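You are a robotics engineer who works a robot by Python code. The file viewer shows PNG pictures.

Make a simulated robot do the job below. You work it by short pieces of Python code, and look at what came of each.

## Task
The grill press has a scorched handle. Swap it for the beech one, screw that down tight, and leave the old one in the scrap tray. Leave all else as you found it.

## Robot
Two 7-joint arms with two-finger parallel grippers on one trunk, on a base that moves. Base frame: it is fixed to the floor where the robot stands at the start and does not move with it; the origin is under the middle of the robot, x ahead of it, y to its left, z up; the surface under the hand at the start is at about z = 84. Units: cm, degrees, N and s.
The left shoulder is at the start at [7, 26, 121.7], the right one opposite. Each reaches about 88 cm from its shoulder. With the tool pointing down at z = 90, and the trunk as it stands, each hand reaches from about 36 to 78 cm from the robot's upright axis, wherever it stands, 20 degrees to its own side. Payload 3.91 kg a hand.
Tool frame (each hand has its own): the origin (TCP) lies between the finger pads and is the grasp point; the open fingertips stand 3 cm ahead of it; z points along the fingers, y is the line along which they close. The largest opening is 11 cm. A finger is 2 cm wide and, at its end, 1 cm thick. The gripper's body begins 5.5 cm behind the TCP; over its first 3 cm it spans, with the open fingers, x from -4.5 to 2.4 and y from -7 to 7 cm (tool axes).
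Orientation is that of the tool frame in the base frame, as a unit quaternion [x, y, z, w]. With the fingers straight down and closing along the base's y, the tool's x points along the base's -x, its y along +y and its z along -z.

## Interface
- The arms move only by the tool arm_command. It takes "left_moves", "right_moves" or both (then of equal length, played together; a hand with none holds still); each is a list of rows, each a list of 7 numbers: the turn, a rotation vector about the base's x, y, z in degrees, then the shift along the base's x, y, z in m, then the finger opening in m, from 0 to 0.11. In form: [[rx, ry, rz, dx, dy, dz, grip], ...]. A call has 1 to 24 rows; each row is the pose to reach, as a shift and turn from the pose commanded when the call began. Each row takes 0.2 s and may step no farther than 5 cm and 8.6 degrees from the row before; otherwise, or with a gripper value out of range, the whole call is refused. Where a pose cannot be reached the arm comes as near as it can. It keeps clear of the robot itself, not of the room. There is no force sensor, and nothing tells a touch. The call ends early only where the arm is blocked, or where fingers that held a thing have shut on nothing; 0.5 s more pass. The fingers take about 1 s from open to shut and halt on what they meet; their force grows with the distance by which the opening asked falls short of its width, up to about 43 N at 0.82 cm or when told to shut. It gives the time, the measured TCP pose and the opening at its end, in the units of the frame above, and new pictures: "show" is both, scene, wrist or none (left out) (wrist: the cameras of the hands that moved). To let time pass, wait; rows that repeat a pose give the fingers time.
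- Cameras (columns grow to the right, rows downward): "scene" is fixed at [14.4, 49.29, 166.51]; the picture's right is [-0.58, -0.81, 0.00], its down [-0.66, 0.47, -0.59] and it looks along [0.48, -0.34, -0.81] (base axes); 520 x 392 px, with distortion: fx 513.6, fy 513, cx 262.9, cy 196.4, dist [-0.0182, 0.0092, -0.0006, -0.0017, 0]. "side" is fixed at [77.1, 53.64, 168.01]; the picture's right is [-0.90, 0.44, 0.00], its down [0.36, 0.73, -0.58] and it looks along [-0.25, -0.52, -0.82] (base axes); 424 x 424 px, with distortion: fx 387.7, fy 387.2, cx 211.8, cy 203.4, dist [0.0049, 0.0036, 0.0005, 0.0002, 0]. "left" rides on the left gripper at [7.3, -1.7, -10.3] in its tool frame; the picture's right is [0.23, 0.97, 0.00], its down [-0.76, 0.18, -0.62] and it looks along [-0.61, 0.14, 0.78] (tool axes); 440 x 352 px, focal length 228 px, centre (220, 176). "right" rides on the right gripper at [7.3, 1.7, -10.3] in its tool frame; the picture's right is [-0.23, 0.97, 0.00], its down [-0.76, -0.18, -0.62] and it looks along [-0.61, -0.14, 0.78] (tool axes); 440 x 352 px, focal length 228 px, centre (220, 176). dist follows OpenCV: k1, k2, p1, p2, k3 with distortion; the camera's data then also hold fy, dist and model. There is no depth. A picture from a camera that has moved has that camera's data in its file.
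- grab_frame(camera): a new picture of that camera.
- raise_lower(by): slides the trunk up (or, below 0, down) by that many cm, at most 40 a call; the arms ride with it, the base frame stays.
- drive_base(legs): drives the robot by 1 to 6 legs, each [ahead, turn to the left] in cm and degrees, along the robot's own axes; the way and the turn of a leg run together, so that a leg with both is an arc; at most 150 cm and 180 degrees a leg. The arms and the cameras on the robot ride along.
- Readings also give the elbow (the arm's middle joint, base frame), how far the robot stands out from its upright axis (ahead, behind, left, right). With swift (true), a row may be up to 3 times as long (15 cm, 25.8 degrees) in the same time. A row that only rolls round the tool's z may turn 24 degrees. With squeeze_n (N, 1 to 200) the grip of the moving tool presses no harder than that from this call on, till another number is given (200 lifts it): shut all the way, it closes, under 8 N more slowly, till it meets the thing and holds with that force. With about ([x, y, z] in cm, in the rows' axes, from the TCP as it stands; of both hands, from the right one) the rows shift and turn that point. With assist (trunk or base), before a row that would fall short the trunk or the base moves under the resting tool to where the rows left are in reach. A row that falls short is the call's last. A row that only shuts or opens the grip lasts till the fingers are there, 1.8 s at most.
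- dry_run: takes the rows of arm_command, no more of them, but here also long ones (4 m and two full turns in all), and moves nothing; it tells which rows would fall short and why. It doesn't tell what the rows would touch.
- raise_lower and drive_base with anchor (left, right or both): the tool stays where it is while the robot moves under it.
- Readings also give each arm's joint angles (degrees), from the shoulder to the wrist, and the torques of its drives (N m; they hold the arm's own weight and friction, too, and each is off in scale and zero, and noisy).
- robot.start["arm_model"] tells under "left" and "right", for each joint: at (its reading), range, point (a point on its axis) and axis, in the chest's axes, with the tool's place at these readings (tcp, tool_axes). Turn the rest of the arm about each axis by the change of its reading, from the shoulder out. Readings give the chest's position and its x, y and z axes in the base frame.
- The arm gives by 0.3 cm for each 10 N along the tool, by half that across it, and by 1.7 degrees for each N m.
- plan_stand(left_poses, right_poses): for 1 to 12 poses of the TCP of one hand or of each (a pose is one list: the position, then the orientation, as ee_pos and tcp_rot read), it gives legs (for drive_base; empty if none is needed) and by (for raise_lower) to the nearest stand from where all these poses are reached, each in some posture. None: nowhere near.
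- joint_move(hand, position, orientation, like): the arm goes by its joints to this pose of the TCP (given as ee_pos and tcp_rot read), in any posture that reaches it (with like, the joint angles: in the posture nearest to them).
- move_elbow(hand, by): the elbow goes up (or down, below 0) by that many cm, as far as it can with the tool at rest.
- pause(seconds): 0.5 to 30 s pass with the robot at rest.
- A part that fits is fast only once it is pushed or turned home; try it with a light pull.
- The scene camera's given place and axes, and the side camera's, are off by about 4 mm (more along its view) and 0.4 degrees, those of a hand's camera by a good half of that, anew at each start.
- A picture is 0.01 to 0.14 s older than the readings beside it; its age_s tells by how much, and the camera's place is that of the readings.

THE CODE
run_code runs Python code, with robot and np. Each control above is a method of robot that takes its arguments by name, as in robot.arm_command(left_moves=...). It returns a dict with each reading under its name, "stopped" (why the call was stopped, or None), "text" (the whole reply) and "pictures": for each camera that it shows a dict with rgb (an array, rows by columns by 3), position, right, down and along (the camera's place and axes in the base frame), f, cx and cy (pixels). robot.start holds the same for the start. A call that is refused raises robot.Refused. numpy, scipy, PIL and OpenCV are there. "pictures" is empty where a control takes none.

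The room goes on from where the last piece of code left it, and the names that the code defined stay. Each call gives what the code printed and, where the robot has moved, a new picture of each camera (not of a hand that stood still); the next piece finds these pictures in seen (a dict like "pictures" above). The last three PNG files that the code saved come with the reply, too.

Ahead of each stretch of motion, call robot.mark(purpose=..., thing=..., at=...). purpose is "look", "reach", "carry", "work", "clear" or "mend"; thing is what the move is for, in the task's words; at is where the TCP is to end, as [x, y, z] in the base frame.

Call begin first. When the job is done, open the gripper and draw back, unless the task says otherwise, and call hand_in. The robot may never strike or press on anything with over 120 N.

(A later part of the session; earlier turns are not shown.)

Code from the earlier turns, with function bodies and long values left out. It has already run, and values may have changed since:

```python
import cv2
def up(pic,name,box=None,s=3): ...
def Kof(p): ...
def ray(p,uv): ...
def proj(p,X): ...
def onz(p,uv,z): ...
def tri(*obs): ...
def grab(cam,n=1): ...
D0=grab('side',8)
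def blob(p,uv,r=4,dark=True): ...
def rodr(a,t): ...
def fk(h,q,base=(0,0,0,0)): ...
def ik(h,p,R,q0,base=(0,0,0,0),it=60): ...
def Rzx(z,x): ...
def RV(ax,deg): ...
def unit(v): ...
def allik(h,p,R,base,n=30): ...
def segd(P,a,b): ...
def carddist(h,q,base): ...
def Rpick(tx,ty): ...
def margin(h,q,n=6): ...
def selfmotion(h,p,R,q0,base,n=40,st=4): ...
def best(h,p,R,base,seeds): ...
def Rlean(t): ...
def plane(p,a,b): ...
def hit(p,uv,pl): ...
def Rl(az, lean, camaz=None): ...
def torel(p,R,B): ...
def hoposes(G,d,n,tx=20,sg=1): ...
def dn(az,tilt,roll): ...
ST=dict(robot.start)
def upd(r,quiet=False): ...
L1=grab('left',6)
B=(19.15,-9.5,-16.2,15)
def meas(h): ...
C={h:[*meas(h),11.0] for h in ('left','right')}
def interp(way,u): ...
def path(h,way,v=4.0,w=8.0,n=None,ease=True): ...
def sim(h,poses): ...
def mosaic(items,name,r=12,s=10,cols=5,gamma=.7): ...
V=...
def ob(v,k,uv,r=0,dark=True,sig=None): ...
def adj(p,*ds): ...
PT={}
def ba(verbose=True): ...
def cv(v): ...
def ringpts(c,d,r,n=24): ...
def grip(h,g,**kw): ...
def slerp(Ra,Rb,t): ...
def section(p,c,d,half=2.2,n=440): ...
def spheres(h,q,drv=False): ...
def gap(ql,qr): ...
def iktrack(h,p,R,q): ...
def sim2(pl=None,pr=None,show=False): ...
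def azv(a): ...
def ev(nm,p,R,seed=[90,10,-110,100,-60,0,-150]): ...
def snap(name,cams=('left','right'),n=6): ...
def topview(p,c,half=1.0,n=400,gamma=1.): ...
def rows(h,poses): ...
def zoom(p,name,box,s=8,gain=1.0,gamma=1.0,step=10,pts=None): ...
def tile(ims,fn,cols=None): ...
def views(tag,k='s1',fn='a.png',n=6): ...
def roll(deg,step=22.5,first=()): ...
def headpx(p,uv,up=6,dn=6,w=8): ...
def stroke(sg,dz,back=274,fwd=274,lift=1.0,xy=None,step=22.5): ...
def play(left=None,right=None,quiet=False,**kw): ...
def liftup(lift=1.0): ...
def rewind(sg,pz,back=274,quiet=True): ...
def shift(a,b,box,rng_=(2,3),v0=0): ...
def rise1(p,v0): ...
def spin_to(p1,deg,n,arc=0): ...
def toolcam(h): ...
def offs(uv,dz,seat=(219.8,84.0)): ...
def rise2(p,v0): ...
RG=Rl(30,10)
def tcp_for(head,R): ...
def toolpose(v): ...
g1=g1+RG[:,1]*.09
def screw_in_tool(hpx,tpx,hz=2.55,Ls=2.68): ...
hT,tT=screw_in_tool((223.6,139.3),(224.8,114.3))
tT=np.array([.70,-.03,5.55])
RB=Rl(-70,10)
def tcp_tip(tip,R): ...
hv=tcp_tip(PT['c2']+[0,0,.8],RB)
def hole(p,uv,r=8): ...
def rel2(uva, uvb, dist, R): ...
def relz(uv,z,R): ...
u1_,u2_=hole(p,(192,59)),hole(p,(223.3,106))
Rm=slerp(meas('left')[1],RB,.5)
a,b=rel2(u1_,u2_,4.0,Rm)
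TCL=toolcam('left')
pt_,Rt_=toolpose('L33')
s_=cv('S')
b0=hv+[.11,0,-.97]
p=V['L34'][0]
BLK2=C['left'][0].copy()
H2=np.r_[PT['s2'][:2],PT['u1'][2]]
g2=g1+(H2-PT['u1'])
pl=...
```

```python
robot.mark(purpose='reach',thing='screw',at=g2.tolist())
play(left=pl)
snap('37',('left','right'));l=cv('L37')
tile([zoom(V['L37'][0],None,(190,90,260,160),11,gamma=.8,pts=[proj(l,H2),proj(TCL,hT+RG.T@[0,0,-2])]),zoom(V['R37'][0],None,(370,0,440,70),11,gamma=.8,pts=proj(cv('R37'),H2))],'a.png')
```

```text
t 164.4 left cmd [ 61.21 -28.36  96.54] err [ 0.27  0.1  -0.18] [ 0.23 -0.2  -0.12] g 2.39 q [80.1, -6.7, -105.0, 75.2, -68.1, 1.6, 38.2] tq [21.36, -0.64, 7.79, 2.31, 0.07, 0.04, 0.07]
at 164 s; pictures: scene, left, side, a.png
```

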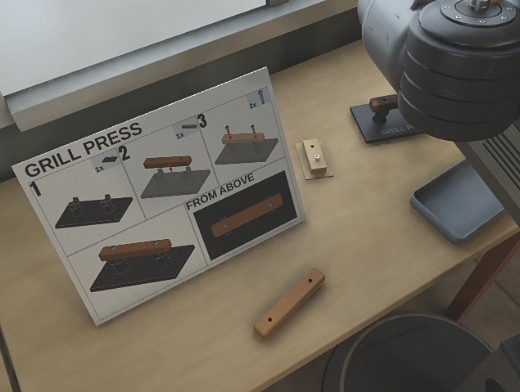

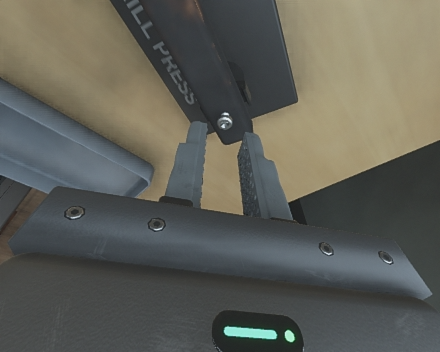

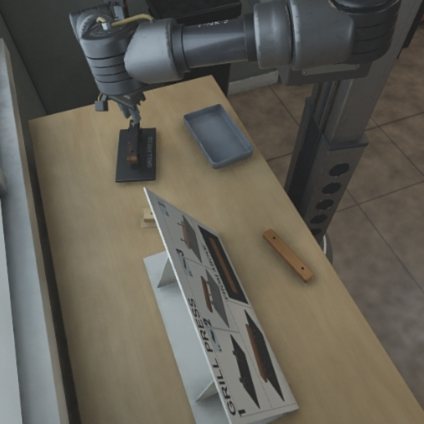

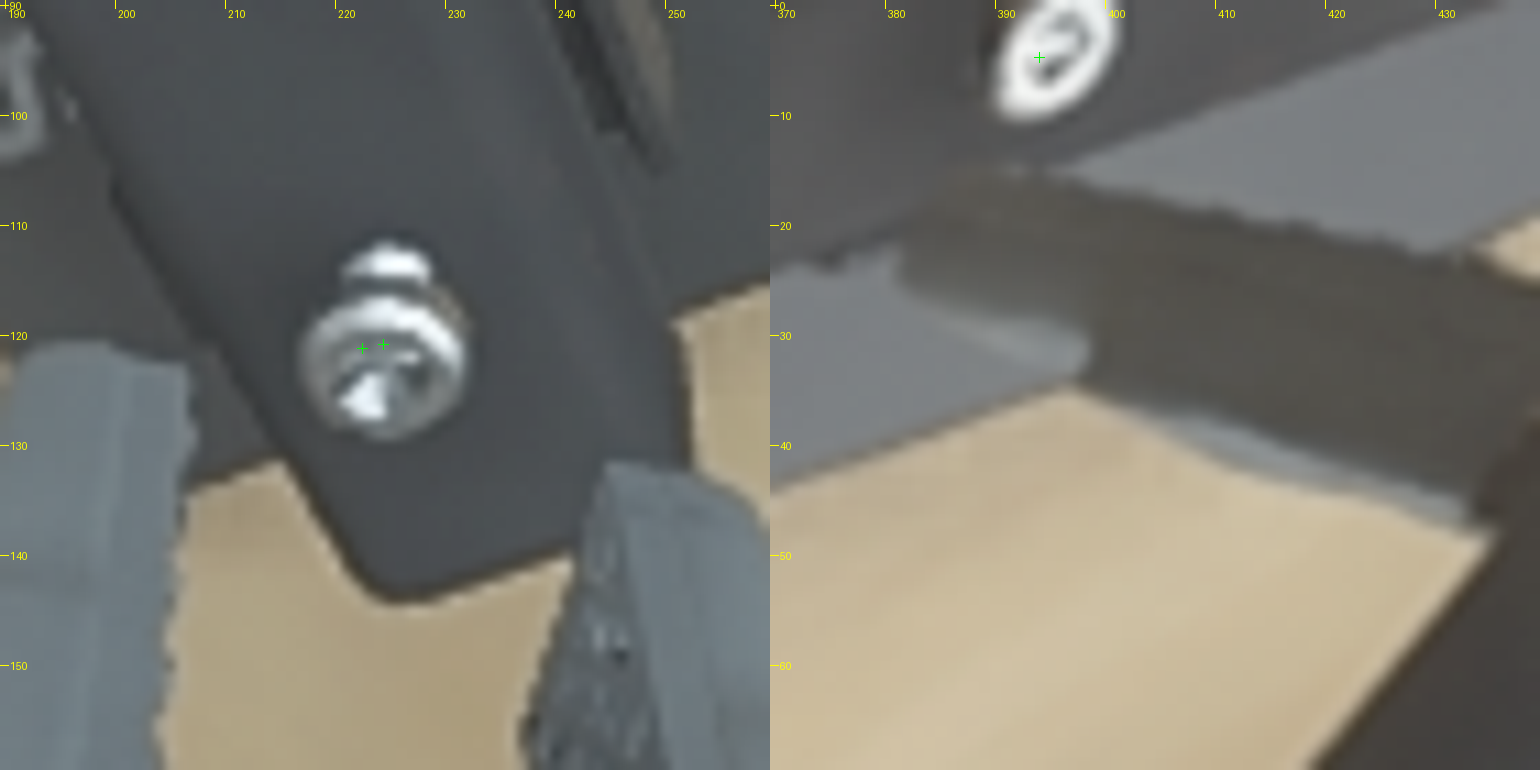

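```python
g2=g2+[0,0,.06]
play(left=path('left',[(g2,RG,1.9)],v=.9)+[(g2,RG,0)])
snap('38',('left',))
robot.mark(purpose='carry',thing='screw',at=(g2+[0,0,4.2]).tolist())
play(left=path('left',[(g2+[0,0,.5],RG,0)],v=.25))
snap('39',('left',))
tile([zoom(V[v][0],None,(185,95,275,185),8,gamma=.7,pts=proj(TCL,hT)) for v in('L38','L39')],'a.png')
```

```text
t 166.4 left cmd [ 61.21 -28.36  94.6 ] err [0.1  0.14 0.04] [-0.23  0.16 -0.19] g 0.97 q [78.1, -7.0, -106.1, 72.9, -66.4, 1.1, 36.2] tq [21.36, -1.12, 7.24, 2.21, -0.04, 0.03, 0.17]
t 167.2 left cmd [ 61.21 -28.36  95.1 ] err [ 0.15  0.07 -0.14] [-0.23  0.16 -0.19] g 0.97 q [78.5, -6.8, -105.8, 73.5, -66.8, 1.1, 36.6] tq [22.16, -0.48, 7.63, 1.98, -0.05, 0.23, 0.15]
at 167 s; pictures: scene, left, side, a.png
```

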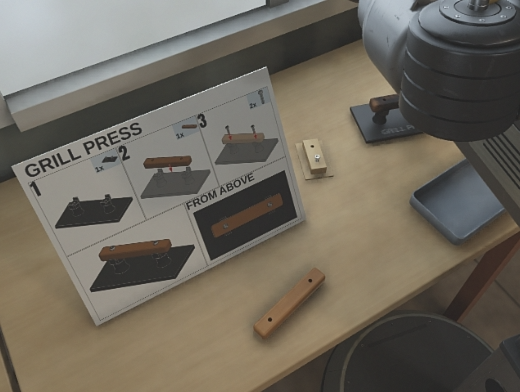

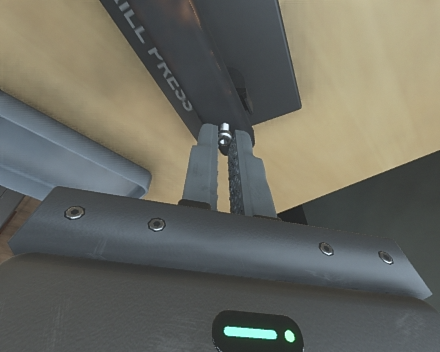

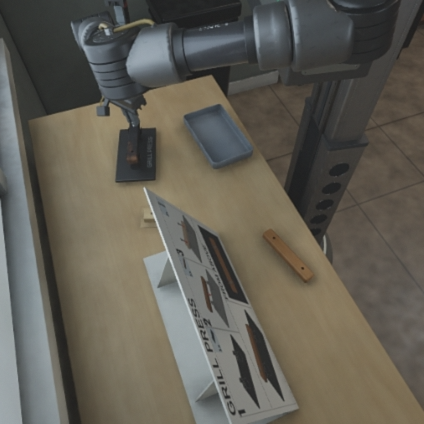

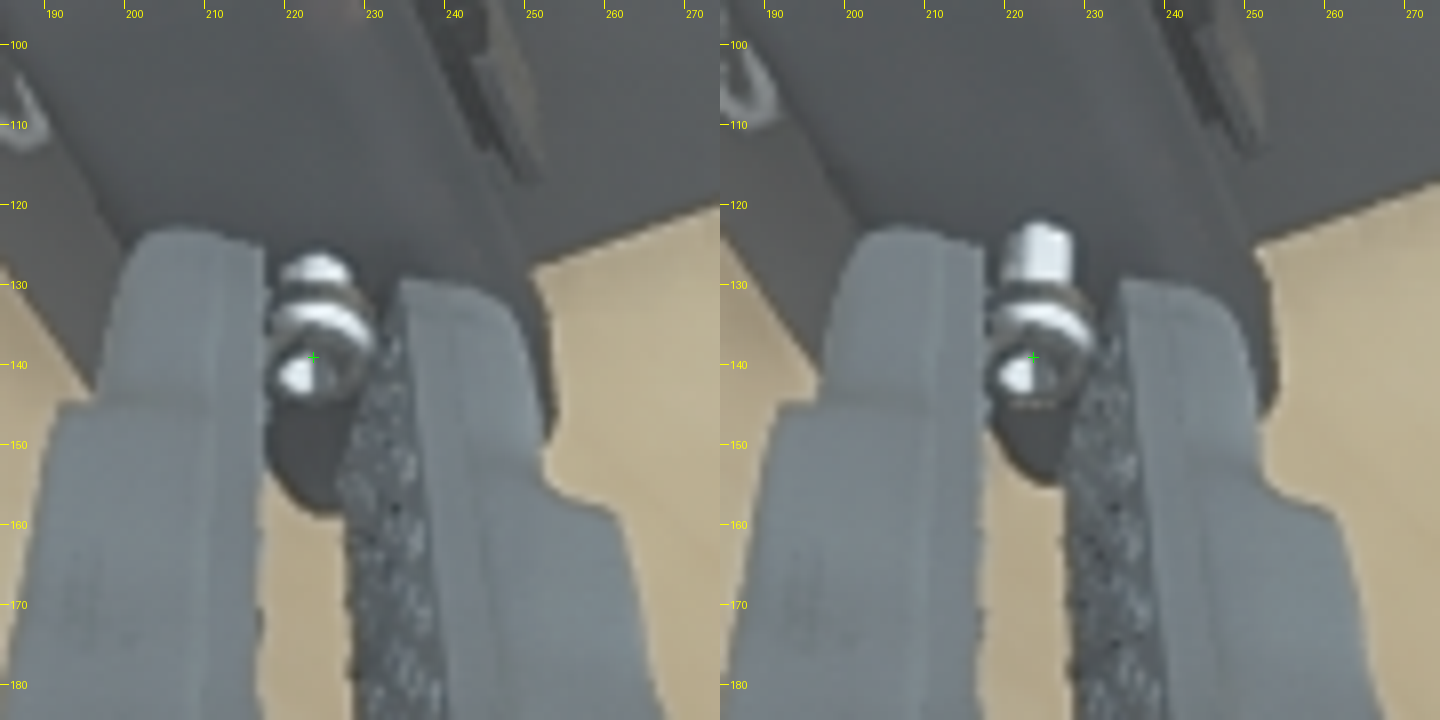

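```python
hv1=b0+(PT['c1']-PT['c2'])+[0,0,.95]
pl=path('left',[(g2+[0,0,3.3],RG,0,.9),(g2+[0.5,1.5,4.4],RG,0,2),([66,-10,98.5],slerp(RG,RB,.6),0),(hv1+[0,0,1.2],RB,0),(hv1,RB,0,1)]);sim2(pl)
print(np.array([p+R@tT for p,R,g in pl]).round(1))
robot.mark(purpose='carry',thing='screw',at=(hv1-[0,0,2.4]).tolist())
play(left=pl);print(carddist('left',ST['left_joint angles'],B))
snap('40',('left',));S40=grab('scene',8);l=cv('L40')
tile([zoom(V['L40'][0],None,(195,85,265,155),12,gamma=.8,pts=[proj(l,PT['c1']),*proj(TCL,[tT,hT])]),zoom(S40,None,(290,115,345,185),12,gamma=.7)],'a.png')
```

```text
19 rows; err 0.02 marginL 16 marginR -0 card 11.1 gap 10.9 [  86.   19. -125.  102.  -64.   -6.  -62.] [ 126.   26. -146.  125.  -42.    8. -172.]
every row is in reach
[[ 61.  -28.5  90. ]
 [ 61.  -28.5  90.8]
 [ 61.  -28.5  91.7]
 [ 61.1 -27.9  92.7]
 [ 61.7 -26.1  93.4]
 [ 62.2 -23.9  93.3]
 [ 62.8 -21.6  93.3]
 [ 63.3 -19.4  93.2]
 [ 63.9 -17.1  93.1]
 [ 64.5 -14.8  93.1]
 [ 65.1 -12.6  93. ]
 [ 65.6 -10.3  92.9]
 [ 65.9  -8.6  92.2]
 [ 66.1  -6.9  91.2]
 [ 66.2  -5.3  90.3]
 [ 66.4  -3.7  89.3]
 [ 66.6  -2.   88.4]
 [ 66.6  -1.6  87.4]
 [ 66.6  -1.6  86.9]]
t 171.4 left cmd [66.7  -1.83 92.47] err [ 0.01  0.06 -0.05] [0.02 0.21 0.05] g 0.97 q [86.3, 18.2, -125.5, 100.9, -63.4, -5.1, -61.9] tq [21.42, 0.51, 6.11, 2.02, -0.43, -0.02, 0.14]
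11.242479184000306
at 171 s; pictures: scene, left, side, a.png
```

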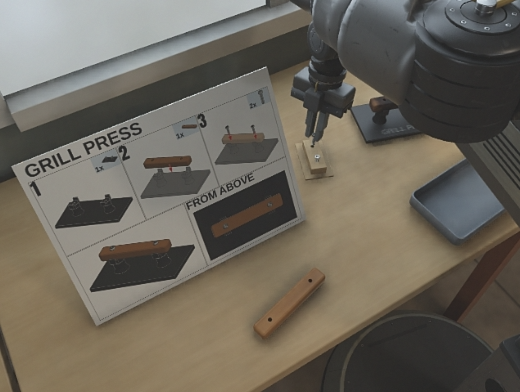

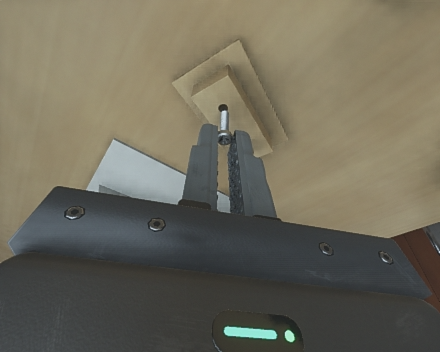

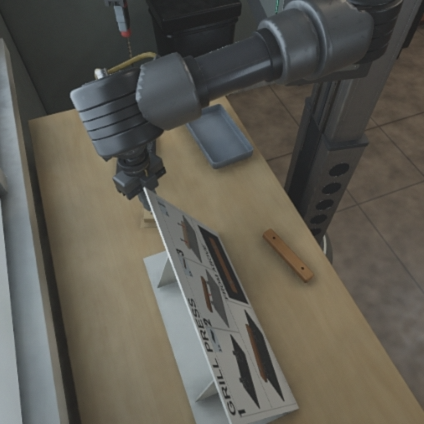

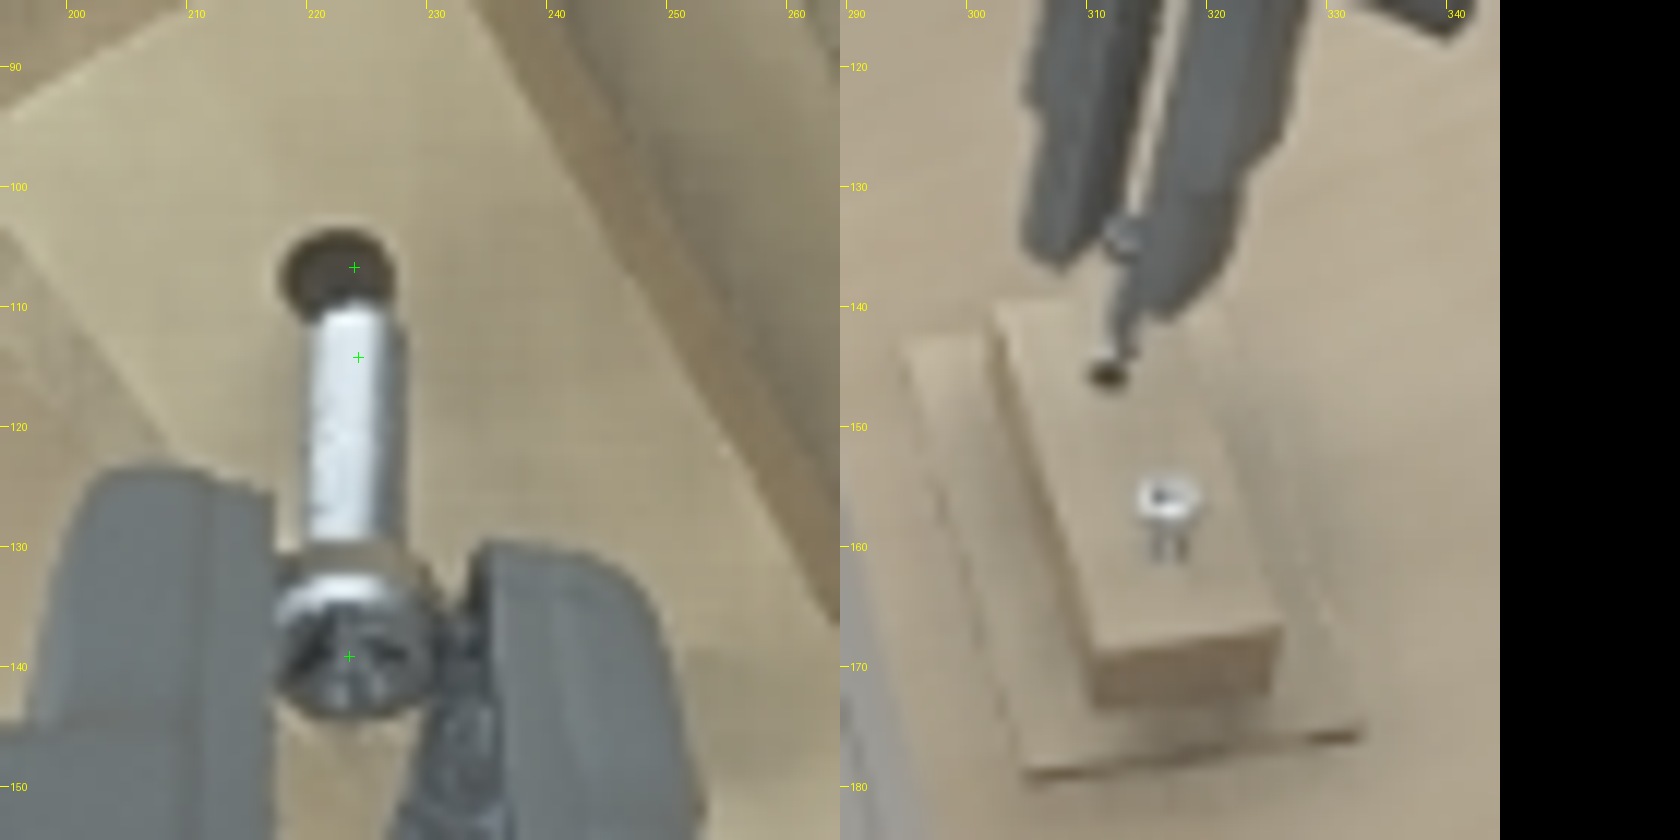

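```python
tT2=onz(TCL,(224.4,113.1),5.62);Rm=slerp(meas('left')[1],RB,.5)
e=relz((222.6,107.7),86.0-92.47,Rm)-Rm@tT2;print(tT2,e)
b1_=hv1+e
play(left=path('left',[(b1_+[0,0,.35],RB,0,.35),(b1_-[0,0,.45],RB,0,.3)]))
snap('41',('left',))
tile([zoom(V[v][0],None,(200,95,250,150),14,gamma=.9,pts=proj(TCL,[tT,hT])) for v in('L40','L41')],'a.png')
```

```text
[ 0.759 -0.042  5.62 ] [ 0.098  0.132 -0.804]
t 172.9 left cmd [66.8  -1.7  91.21] err [0.3  0.05 0.07] [0.01 0.2  0.12] g 0.97 q [85.0, 18.1, -125.9, 99.1, -62.6, -5.6, -63.3] tq [20.61, 0.48, 6.12, 2.06, -0.44, 0.16, 0.07]
at 173 s; pictures: scene, left, side, a.png
```

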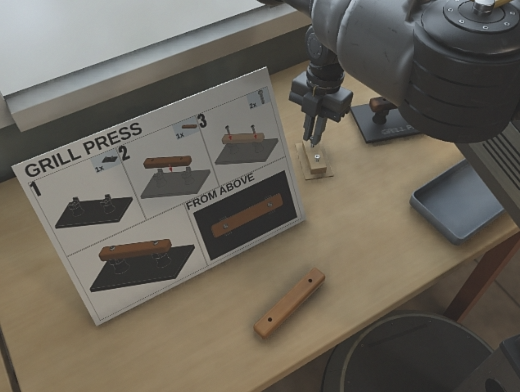

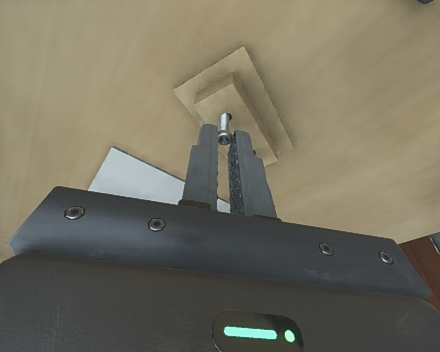

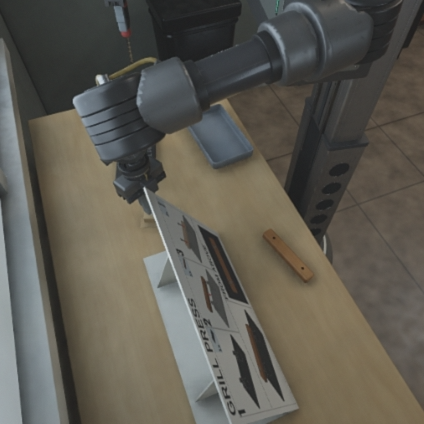

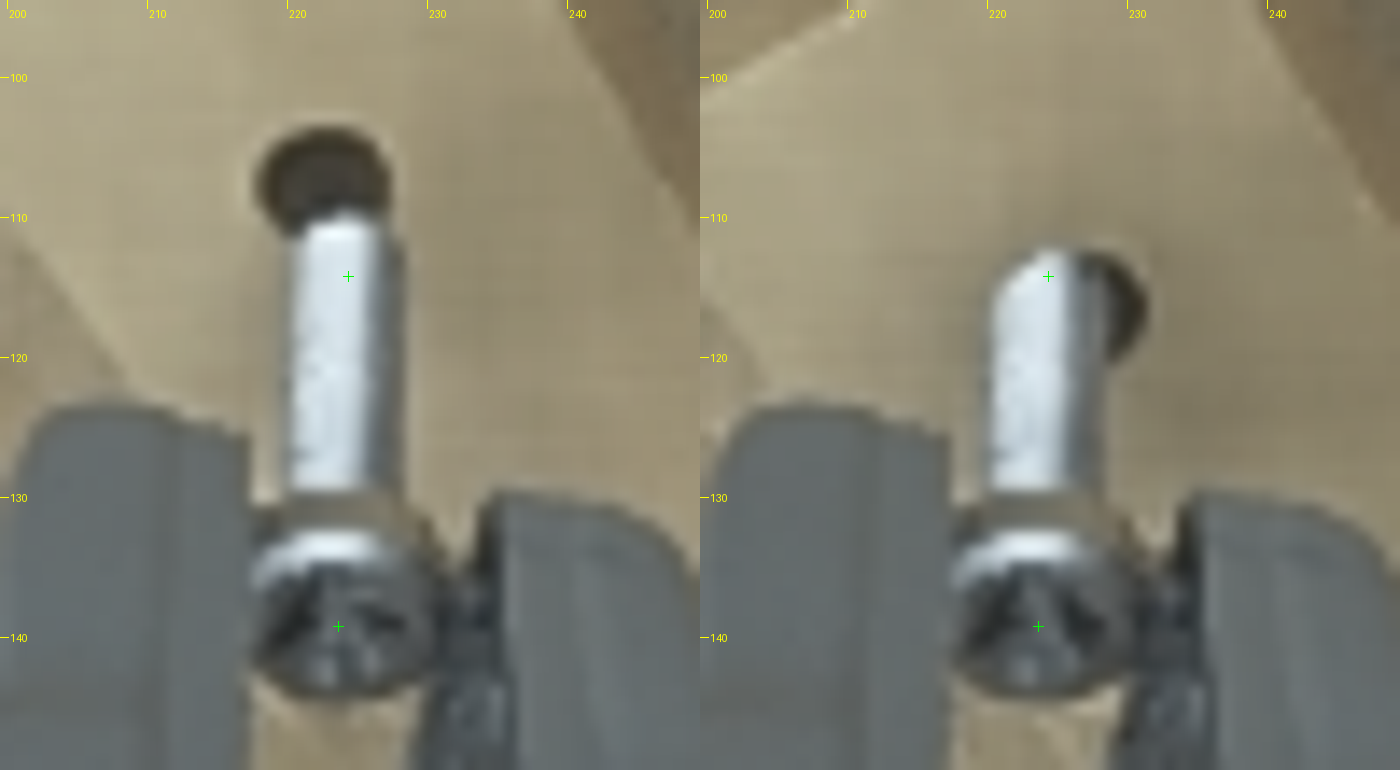

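```python
b1_=b1_+RB[:,1]*.11
play(left=path('left',[(b1_-[0,0,.55],RB,0,.2),(b1_-[0,0,1.55],RB,0,.4)]))
snap('42',('left',))
tile([zoom(V[v][0],None,(200,95,250,150),14,gamma=.9,pts=proj(TCL,[tT,hT])) for v in('L41','L42')],'a.png')
```

```text
t 174.3 left cmd [66.7  -1.74 90.11] err [0.15 0.02 0.07] [0.02 0.21 0.05] g 0.97 q [82.0, 18.7, -122.9, 97.2, -64.8, -7.5, -65.0] tq [21.26, 1.5, 6.31, 2.2, -0.4, 0.17, 0.05]
at 174 s; pictures: scene, left, side, a.png
```

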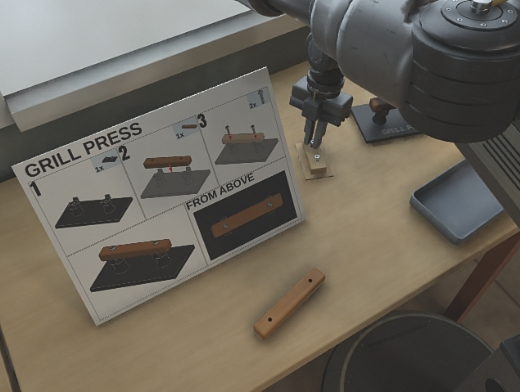

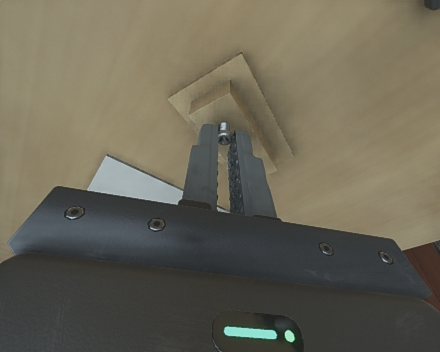

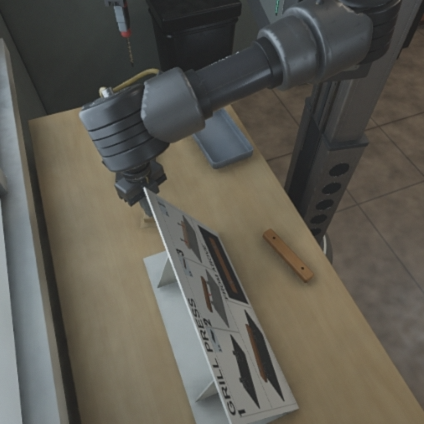

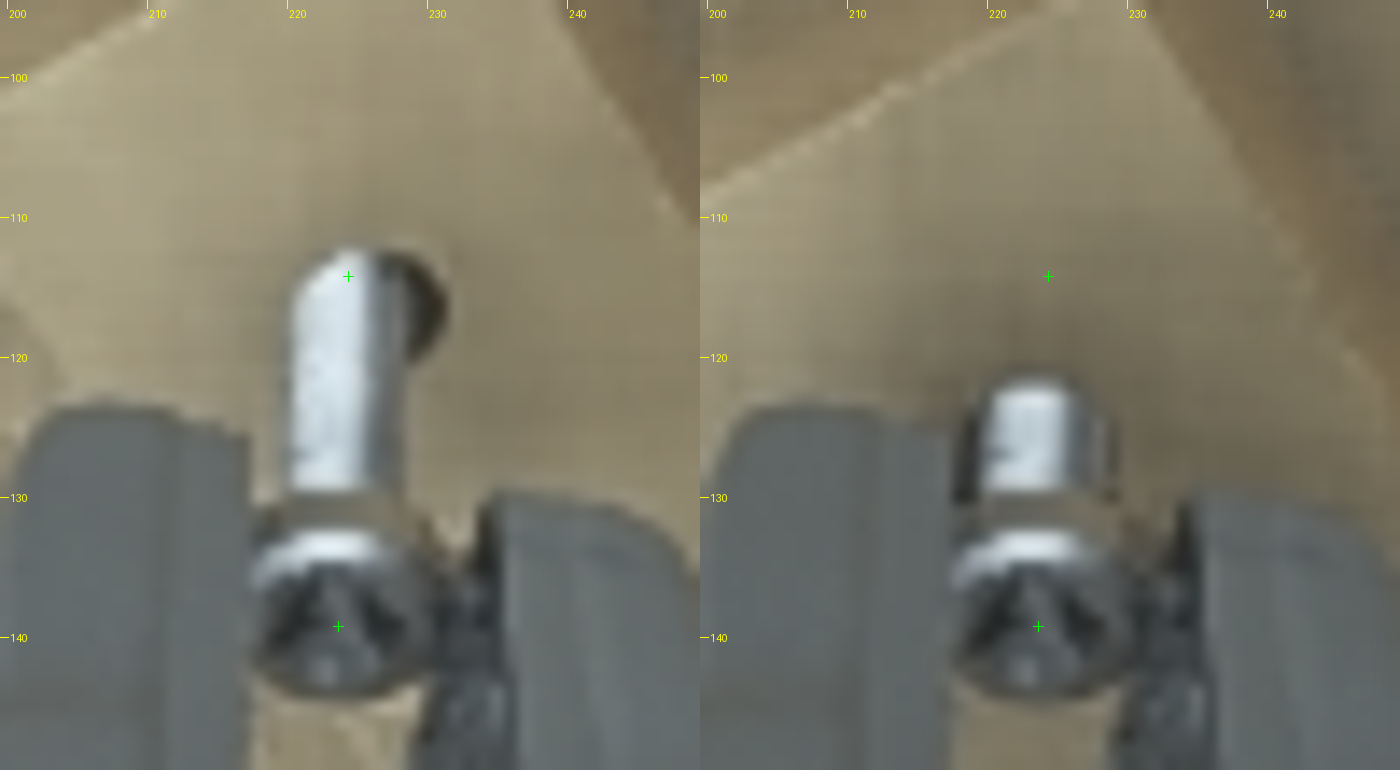

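```python
robot.mark(purpose='clear',thing='screw',at=(C['left'][0]+[0,0,2.5]).tolist())
grip('left',2.4);BLK1=C['left'][0].copy();snap('43',('left',))
hax=unit((PT['s1']-PT['s2'])*[1,1,0]);haz=np.degrees(np.arctan2(hax[1],hax[0]))
bax=unit((PT['h2']-PT['h1'])*[1,1,0]);baz=np.degrees(np.arctan2(bax[1],bax[0]));print(haz,baz)
HC=np.r_[((PT['s1']+PT['s2'])/2)[:2],91.12];BC=(PT['h1']+PT['h2'])/2
l1=cv('L1');r1=cv('R1');d_=cv('D');s_=cv('S')
zoom(np.hstack([L1['rgb'][:130,30:190],D0['rgb'][70:200,140:300]]),'a.png',(0,0,320,130),5,gamma=.8)
for z in (86,86.5,87):
    print(z,[onz(l1,uv,z).round(1)[:2].tolist() for uv in [(41,9),(178,45),(171,114),(56,89)]],[onz(d_,uv,z).round(1)[:2].tolist() for uv in [(219.5,103),(254,149),(213,164),(182.5,115.5)]])
for l in (0,10,15):
    ev('old%d'%l,HC+[0,0,1.3],Rl(haz,l,haz+180),[86,-10,-112,83,-69,-1,-91]);ev('tray',np.array([39.3,-20.3,87.6]),Rl(90,l,270),[69,-5,-113,106,-72,-23,-33]);ev('beech',BC+[0,0,1.3],Rl(baz,l,baz+180),[60,60,-100,130,-50,-30,-140])
```

```text
t 175.1 left cmd [66.7  -1.74 90.11] err [0.19 0.01 0.06] [0.02 0.21 0.05] g 2.35 q [82.0, 18.6, -122.9, 97.1, -64.8, -7.4, -65.1] tq [20.66, 0.64, 6.3, 2.26, -0.48, 0.08, 0.1]
68.11599415544647 99.89427232585926
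86 [[32.9, -30.6], [32.9, -8.3], [46.1, -8.3], [46.1, -30.9]] [[32.6, -30.9], [32.6, -9.1], [45.6, -9.2], [45.4, -30.9]]
86.5 [[32.8, -30.3], [32.9, -8.3], [45.9, -8.2], [45.9, -30.6]] [[32.9, -30.4], [32.8, -8.7], [45.8, -8.8], [45.5, -30.3]]
87 [[32.7, -30.0], [32.8, -8.2], [45.6, -8.1], [45.6, -30.3]] [[33.1, -29.9], [33.1, -8.3], [46.0, -8.4], [45.7, -29.8]]
old0 [  79.   -5. -113.   80.  -67.   -7. -100.] card 21.4 (15.4..29.8) gap -8.5 -5.4 [[204.0, 211.0], [244.0, 67.0]] 17
tray [  62.  -17. -117.  103.  -78.  -30.  -41.] card 21.6 (20.2..25.9) gap -2.7 1.9 [[-615.0, 115.0], [-2242.0, -861.0]] 26
beech [  53.   71. -136.  134.  -16.  -55. -127.] card 15.6 (15.6..15.6) gap 33.6 39.3 [[273.0, 574.0], [198.0, 554.0]] 41
old10 [  78.    2. -110.   85.  -59.   -8. -104.] card 17.7 (9.7..26.3) gap -7.5 -4.8 [[203.0, 222.0], [241.0, 68.0]] 16
tray [  61.  -11. -117.  109.  -72.  -41.  -44.] card 17.8 (15.2..27.2) gap -0.9 4.0 [[-678.0, 95.0], [-1467.0, -651.0]] 26
beech [ -50.   57.    0.  132.  -50.  -42. -149.] card 15.8 (15.8..15.8) gap 34.6 39.5 [[296.0, 832.0], [189.0, 795.0]] 43
old15 [  76.    6. -109.   87.  -55.   -9. -107.] card 15.9 (7.8..24.9) gap -7.0 -3.6 [[203.0, 227.0], [240.0, 70.0]] 16
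tray [  60.   -8. -117.  112.  -67.  -47.  -49.] card 15.5 (12.4..26.5) gap 0.3 5.2 [[-710.0, 84.0], [-1199.0, -565.0]] 26
beech [ -51.   71.  -16.  130.  -23.  -34. -155.] card 15.9 (15.9..15.9) gap 34.6 39.5 [[323.0, 1086.0], [183.0, 1028.0]] 44
at 175 s; pictures: scene, left, side, a.png
```

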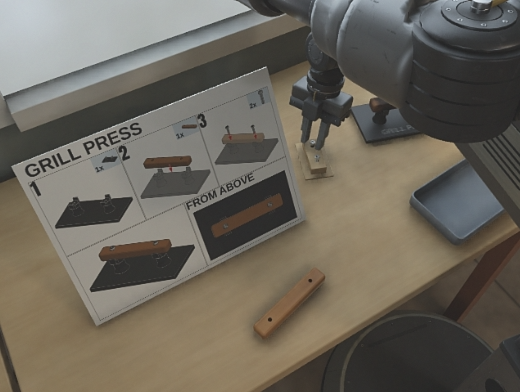

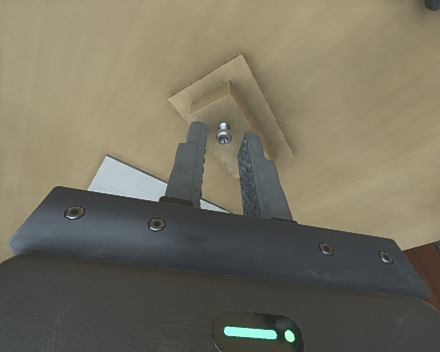

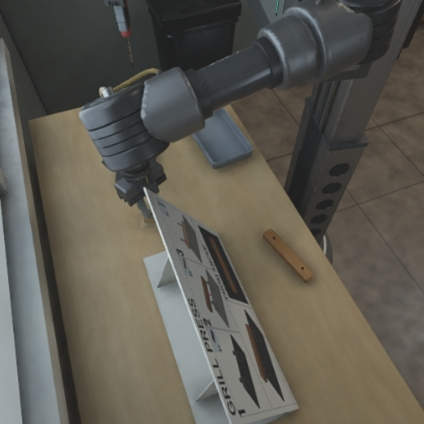

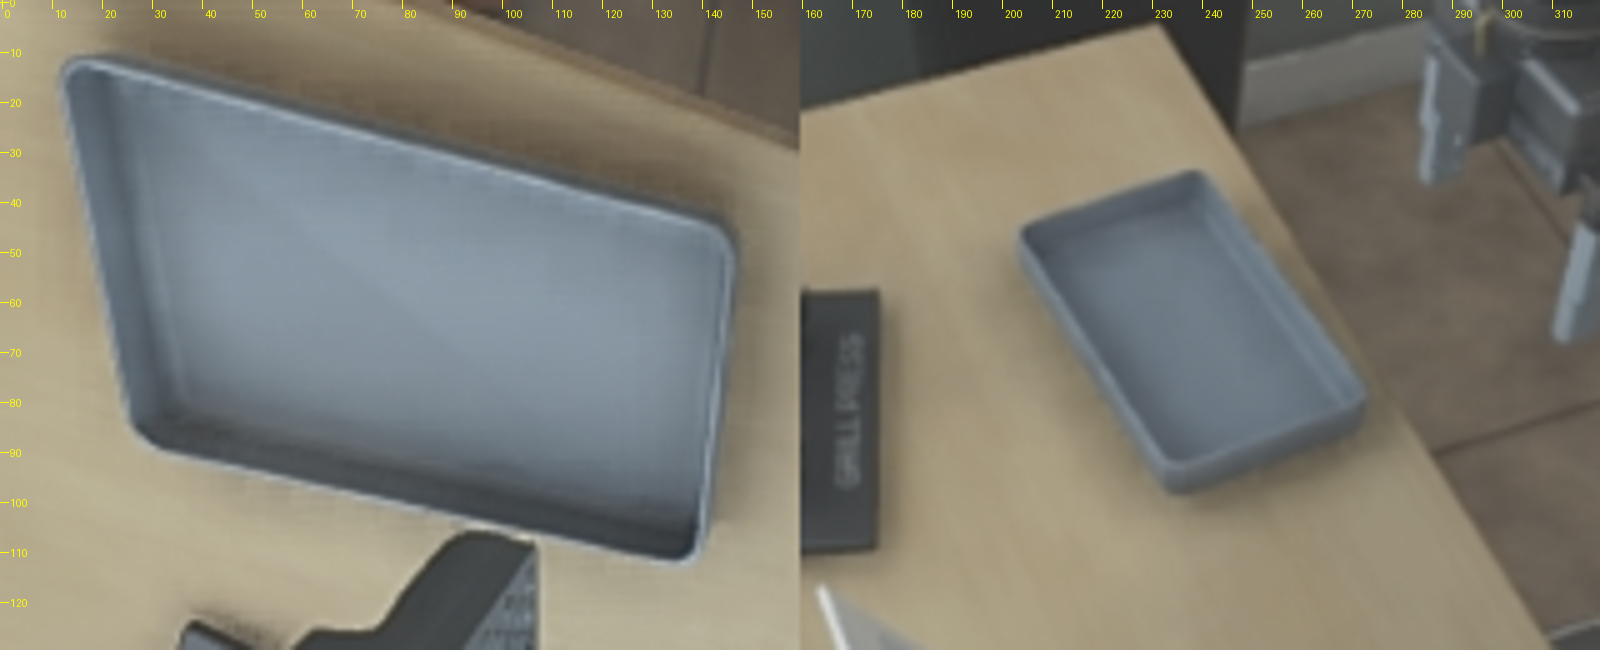

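```python
OFFL=np.array([.2,.07,-.03])
RH=Rl(haz+180,0);gH=HC+hax*.7+[0,0,1.25]-OFFL
pl=path('left',[(BLK1+[0,0,2.6],RB,2.5,1.3),([66,-11,98],slerp(RB,RH,.5),4),(gH+[0,0,4.3],RH,4.6),(gH,RH,4.2,1.6)]);sim2(pl)
print(np.array([p+R@[0,0,3] for p,R,g in pl]).round(1))
robot.mark(purpose='reach',thing='scorched handle',at=gH.tolist())
play(left=pl)
snap('44',('left',));l=cv('L44')
zoom(V['L44'][0],'a.png',(130,0,340,230),5,gamma=.7,pts=[*proj(l,[HC+hax*5,HC-hax*5]),*proj(TCL,[[5.7,0,1.25],[-4.3,0,1.25]])])
```

```text
12 rows; err 0.01 marginL 18 marginR -0 card 10.0 gap 13.4 [  81.   -5. -116.   82.  -64.   -5.  -98.] [ 127.   26. -147.  125.  -42.    8. -172.]
every row is in reach
[[ 66.5  -1.3  87.8]
 [ 66.5  -1.3  89. ]
 [ 66.4  -2.6  90.5]
 [ 66.2  -6.   92.4]
 [ 66.   -9.3  94.2]
 [ 65.5 -13.   94.8]
 [ 64.7 -16.7  94.4]
 [ 63.8 -20.5  94. ]
 [ 63.3 -23.1  93.2]
 [ 63.3 -23.1  91.7]
 [ 63.3 -23.1  90.2]
 [ 63.3 -23.1  89.4]]
t 177.9 left cmd [ 63.25 -23.12  92.4 ] err [ 0.08  0.11 -0.09] [-0.16  0.03 -0.13] g 4.17 q [83.9, -6.2, -120.7, 82.5, -59.3, -2.3, -96.1] tq [21.98, 0.63, 6.94, 1.57, -0.15, -0.11, 0.11]
at 178 s; pictures: scene, left, side, a.png
```

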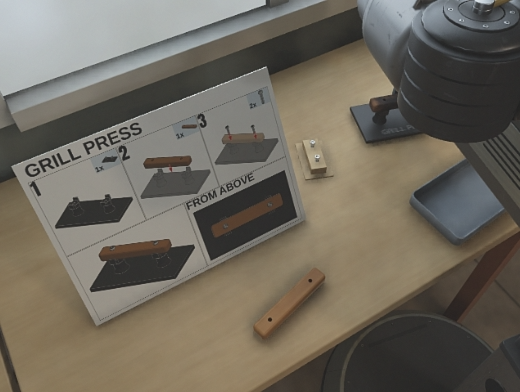

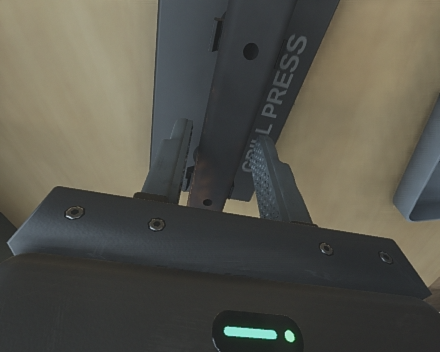

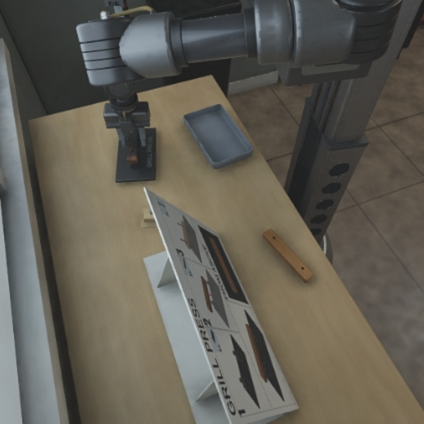

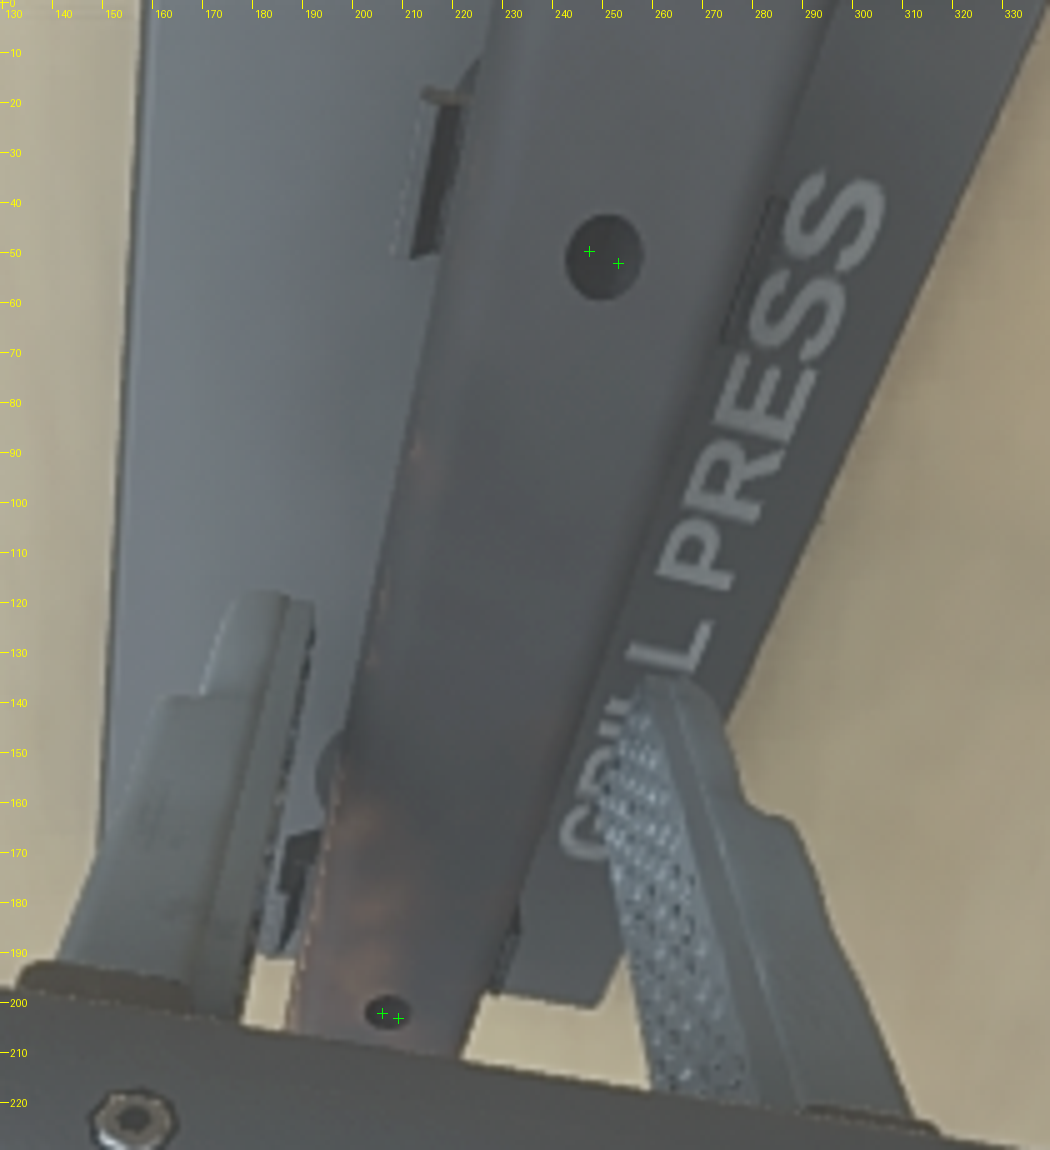

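```python
REFH=(hole(V['L44'][0],(250.4,51),13),hole(V['L44'][0],(207,202),6));print(REFH,rel2(*REFH,10.0,np.diag([1,-1,-1.])))
gH2=gH-RH[:,1]*.11
play(left=[(gH2,RH,3.4),(gH2,RH,0)],squeeze_n=25)
snap('45',('left',))
robot.mark(purpose='carry',thing='scorched handle',at=[39.5,-18,87.7])
play(left=path('left',[(gH2+[0,0,1,],RH,0,.5),(gH2+[0,0,3.2],RH,0,1.2)]))
snap('46',('left',))
tile([zoom(V[v][0],None,(140,0,330,230),4,gamma=.7) for v in('L45','L46')],'a.png')
```

```text
(array([250.309,  51.002]), array([207.182, 202.042])) (array([ 5.706,  0.135, -1.319]), array([-4.294,  0.15 , -1.319]))
t 179.1 left cmd [ 63.35 -23.16  92.4 ] err [0.03 0.15 0.09] [-0.16  0.03 -0.04] g 2.72 q [83.9, -6.3, -120.8, 82.0, -59.3, -2.0, -96.4] tq [20.75, -0.08, 6.6, 0.87, -0.06, -0.04, 0.06]
t 180.6 left cmd [ 63.35 -23.16  95.6 ] err [ 0.14  0.22 -0.03] [-0.16  0.03 -0.04] g 2.71 q [87.3, -5.3, -118.4, 85.8, -61.6, -0.7, -94.1] tq [22.23, 0.37, 7.48, 1.45, -0.24, -0.02, 0.14]
at 181 s; pictures: scene, left, side, a.png
```

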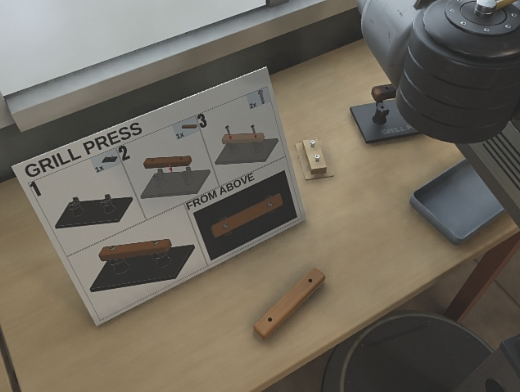

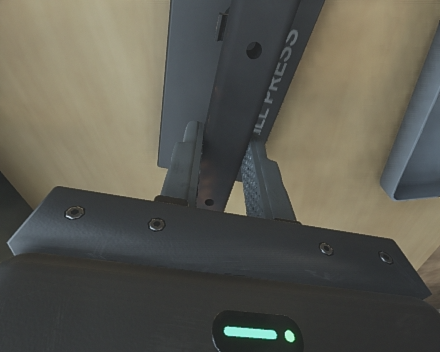

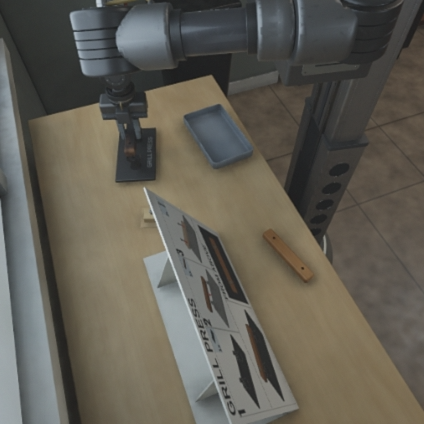

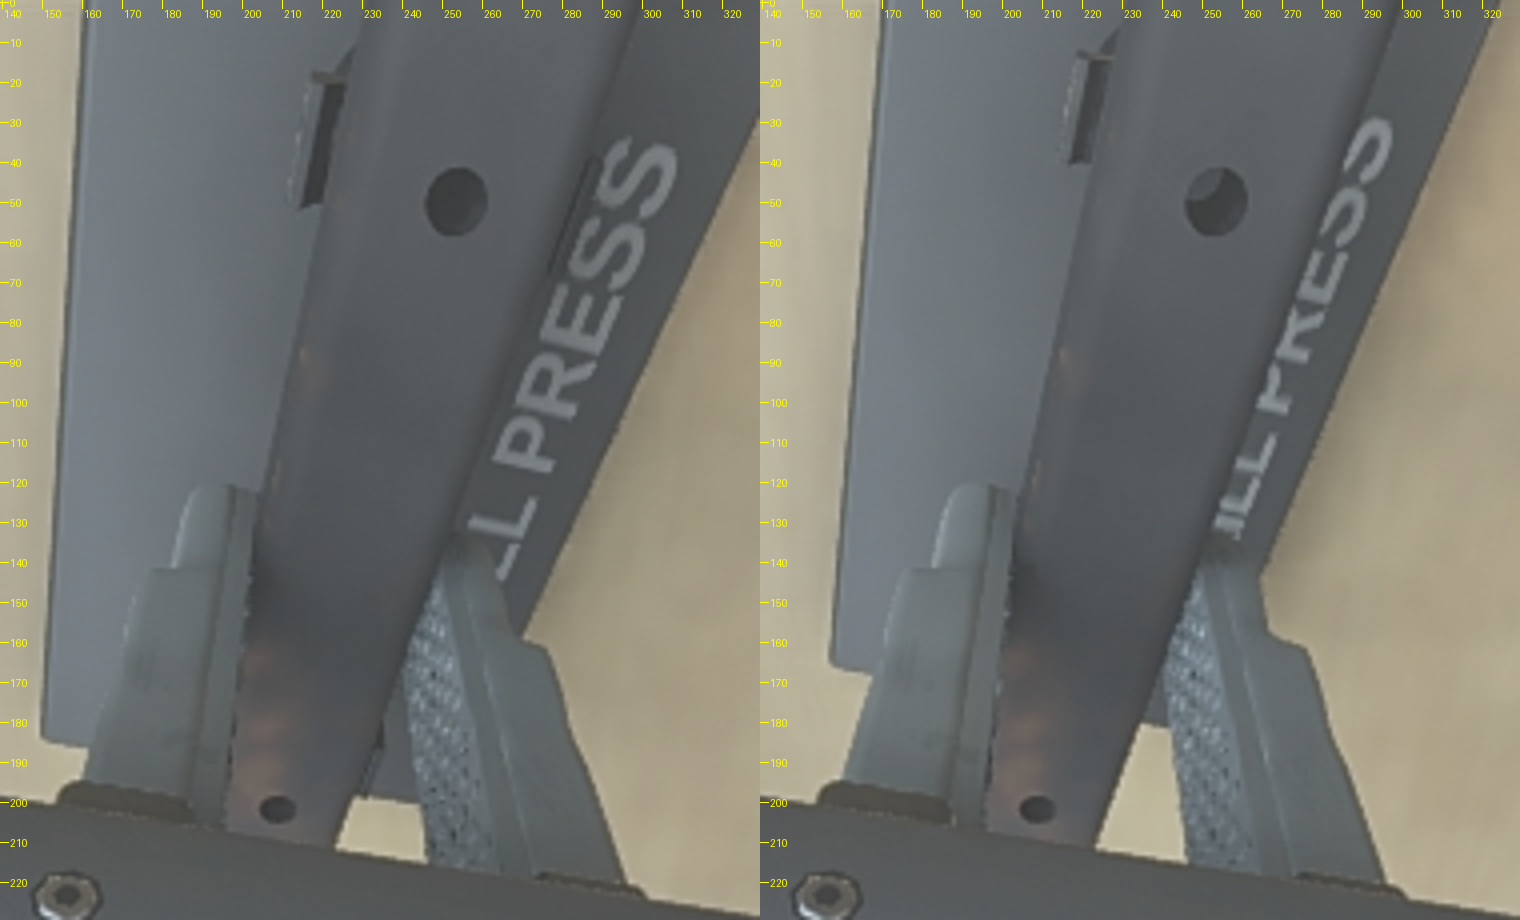

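```python
RT=Rl(268,0);pT=np.array([39.7,-18.1,87.65])-OFFL
pl=path('left',[([56,-22,96.3],slerp(RH,RT,.3),0),(pT+[1.5,0,6],RT,0),(pT+[0,0,2],RT,0,2.5),(pT,RT,0,.8)]);sim2(pl)
play(left=pl)
snap('47',('left',));print(hole(V['L46'][0],(253.5,50),13),hole(V['L47'][0],(253.5,50),13))
```

```text
12 rows; err 0.01 marginL 6 marginR -0 card 20.8 gap 12.8 [  63.  -15. -119.  107.  -77.  -31.  -40.] [ 127.   26. -147.  125.  -42.    8. -172.]
every row is in reach
t 183.2 left cmd [ 39.5  -18.17  87.68] err [0.03 0.15 0.2 ] [-0.16  0.   -0.27] g 2.71 q [69.0, -18.1, -125.0, 108.4, -69.1, -27.5, -38.4] tq [13.02, -3.22, 6.4, 3.55, -0.12, -0.08, 0.07]
[254.221  50.812] [253.333  50.078]
at 183 s; pictures: scene, left, side
```

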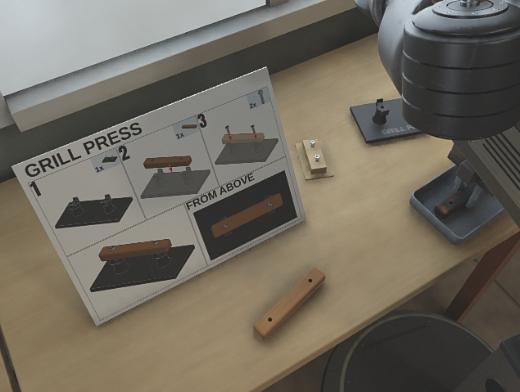

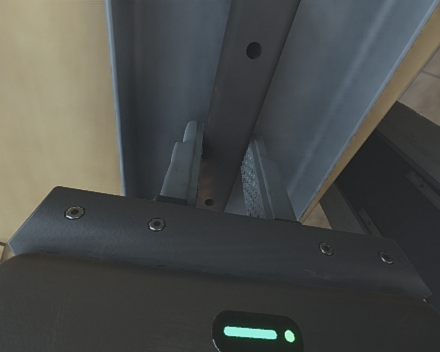

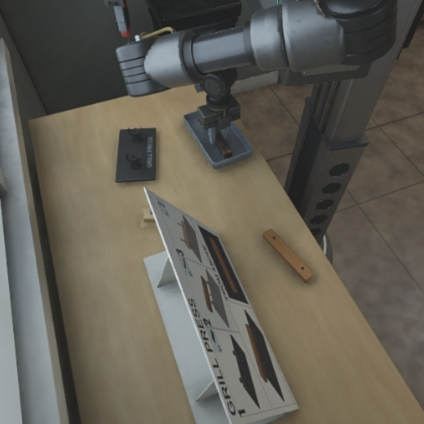

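```python
robot.mark(purpose='clear',thing='scorched handle',at=(pT+[0,0,5]).tolist())
grip('left',4.6)
RN=Rl(baz+180,0);gN=BC+bax*.7+[0,0,1.3]-OFFL
pl=path('left',[(pT+[0,0,4.3],RT,4.6,2),([43,0,92.5],slerp(RT,RN,.4),4.6),([44,13,92],slerp(RT,RN,.8),4.6,3),(gN+[0,0,3.6],RN,4.6,3)]);sim2(pl)
q=np.array(ST['left_joint angles'])
for p,R,g in pl:
    q,e=iktrack('left',p,R,q);print(p.round(),q.round(),round(e,2),fk('left',q,B)[2][3].round(),round(carddist('left',q,B),1))
```

```text
t 183.9 left cmd [ 39.5  -18.17  87.68] err [ 0.22  0.22 -0.11] [ 0.    0.   -0.27] g 4.65 q [68.9, -18.1, -125.1, 108.2, -69.0, -27.7, -38.6] tq [13.43, -2.61, 6.48, 3.89, -0.18, 0.03, 0.08]
16 rows; err 0.65 marginL 0 marginR -0 card 11.7 gap 16.0 [  63.   75. -142.  140.  -20.  -56. -125.] [ 127.   26. -147.  125.  -42.    8. -172.]
left hand would fall short: row 10, 11, 12, 13, 14 (row 10: joint 3, 4 at its end (1 is at the shoulder); short by 2.0 cm and 1.0 degrees; another posture of the arm reaches the last pose; with assist the robot looks for a place from which the rows are in reach)
[ 40. -18.  89.] [  66.  -17. -120.  109.  -76.  -29.  -38.] 0.0 [ 60.  -8. 121.] 22.1
[ 40. -18.  91.] [  68.  -17. -119.  112.  -78.  -27.  -34.] 0.0 [ 60.  -9. 122.] 23.0
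[ 40. -17.  92.] [  72.  -17. -120.  117.  -76.  -26.  -30.] 0.0 [ 61.  -9. 124.] 23.9
[ 40. -13.  92.] [  74.  -14. -124.  124.  -74.  -29.  -26.] 0.0 [ 62.  -7. 125.] 22.8
[41. -9. 92.] [  75.  -12. -128.  130.  -71.  -33.  -22.] 0.0 [ 64.  -6. 126.] 21.7
[42. -5. 92.] [  78.  -11. -135.  135.  -66.  -38.  -20.] 0.0 [ 65.  -5. 127.] 21.2
[43. -1. 92.] [  78.   -7. -141.  139.  -63.  -44.  -20.] 0.0 [ 66.  -3. 127.] 19.1
[43.  2. 92.] [  77.   -3. -144.  142.  -63.  -49.  -21.] 0.0 [ 67.  -0. 126.] 16.5
[43.  5. 92.] [  76.    2. -146.  144.  -62.  -53.  -24.] 0.01 [ 68.   3. 125.] 14.0
[44.  8. 92.] [  74.   11. -147.  144.  -60.  -56.  -33.] 0.49 [ 69.   9. 124.] 11.7
[44. 11. 92.] [  73.   22. -147.  144.  -55.  -58.  -46.] 0.65 [ 69.  16. 124.] 11.7
[44. 14. 92.] [  72.   34. -147.  144.  -49.  -60.  -62.] 0.51 [ 67.  24. 124.] 12.8
[43. 17. 92.] [  71.   45. -147.  144.  -42.  -62.  -79.] 0.17 [ 65.  31. 125.] 14.9
[43. 20. 91.] [  68.   59. -145.  143.  -33.  -61.  -99.] 0.0 [ 60.  38. 126.] 16.8
[42. 22. 91.] [  65.   70. -144.  141.  -23.  -58. -118.] 0.01 [ 55.  44. 128.] 17.4
[42. 24. 91.] [  63.   75. -142.  140.  -20.  -56. -125.] 0.0 [ 52.  46. 129.] 17.7
at 184 s; pictures: scene, left, side
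```

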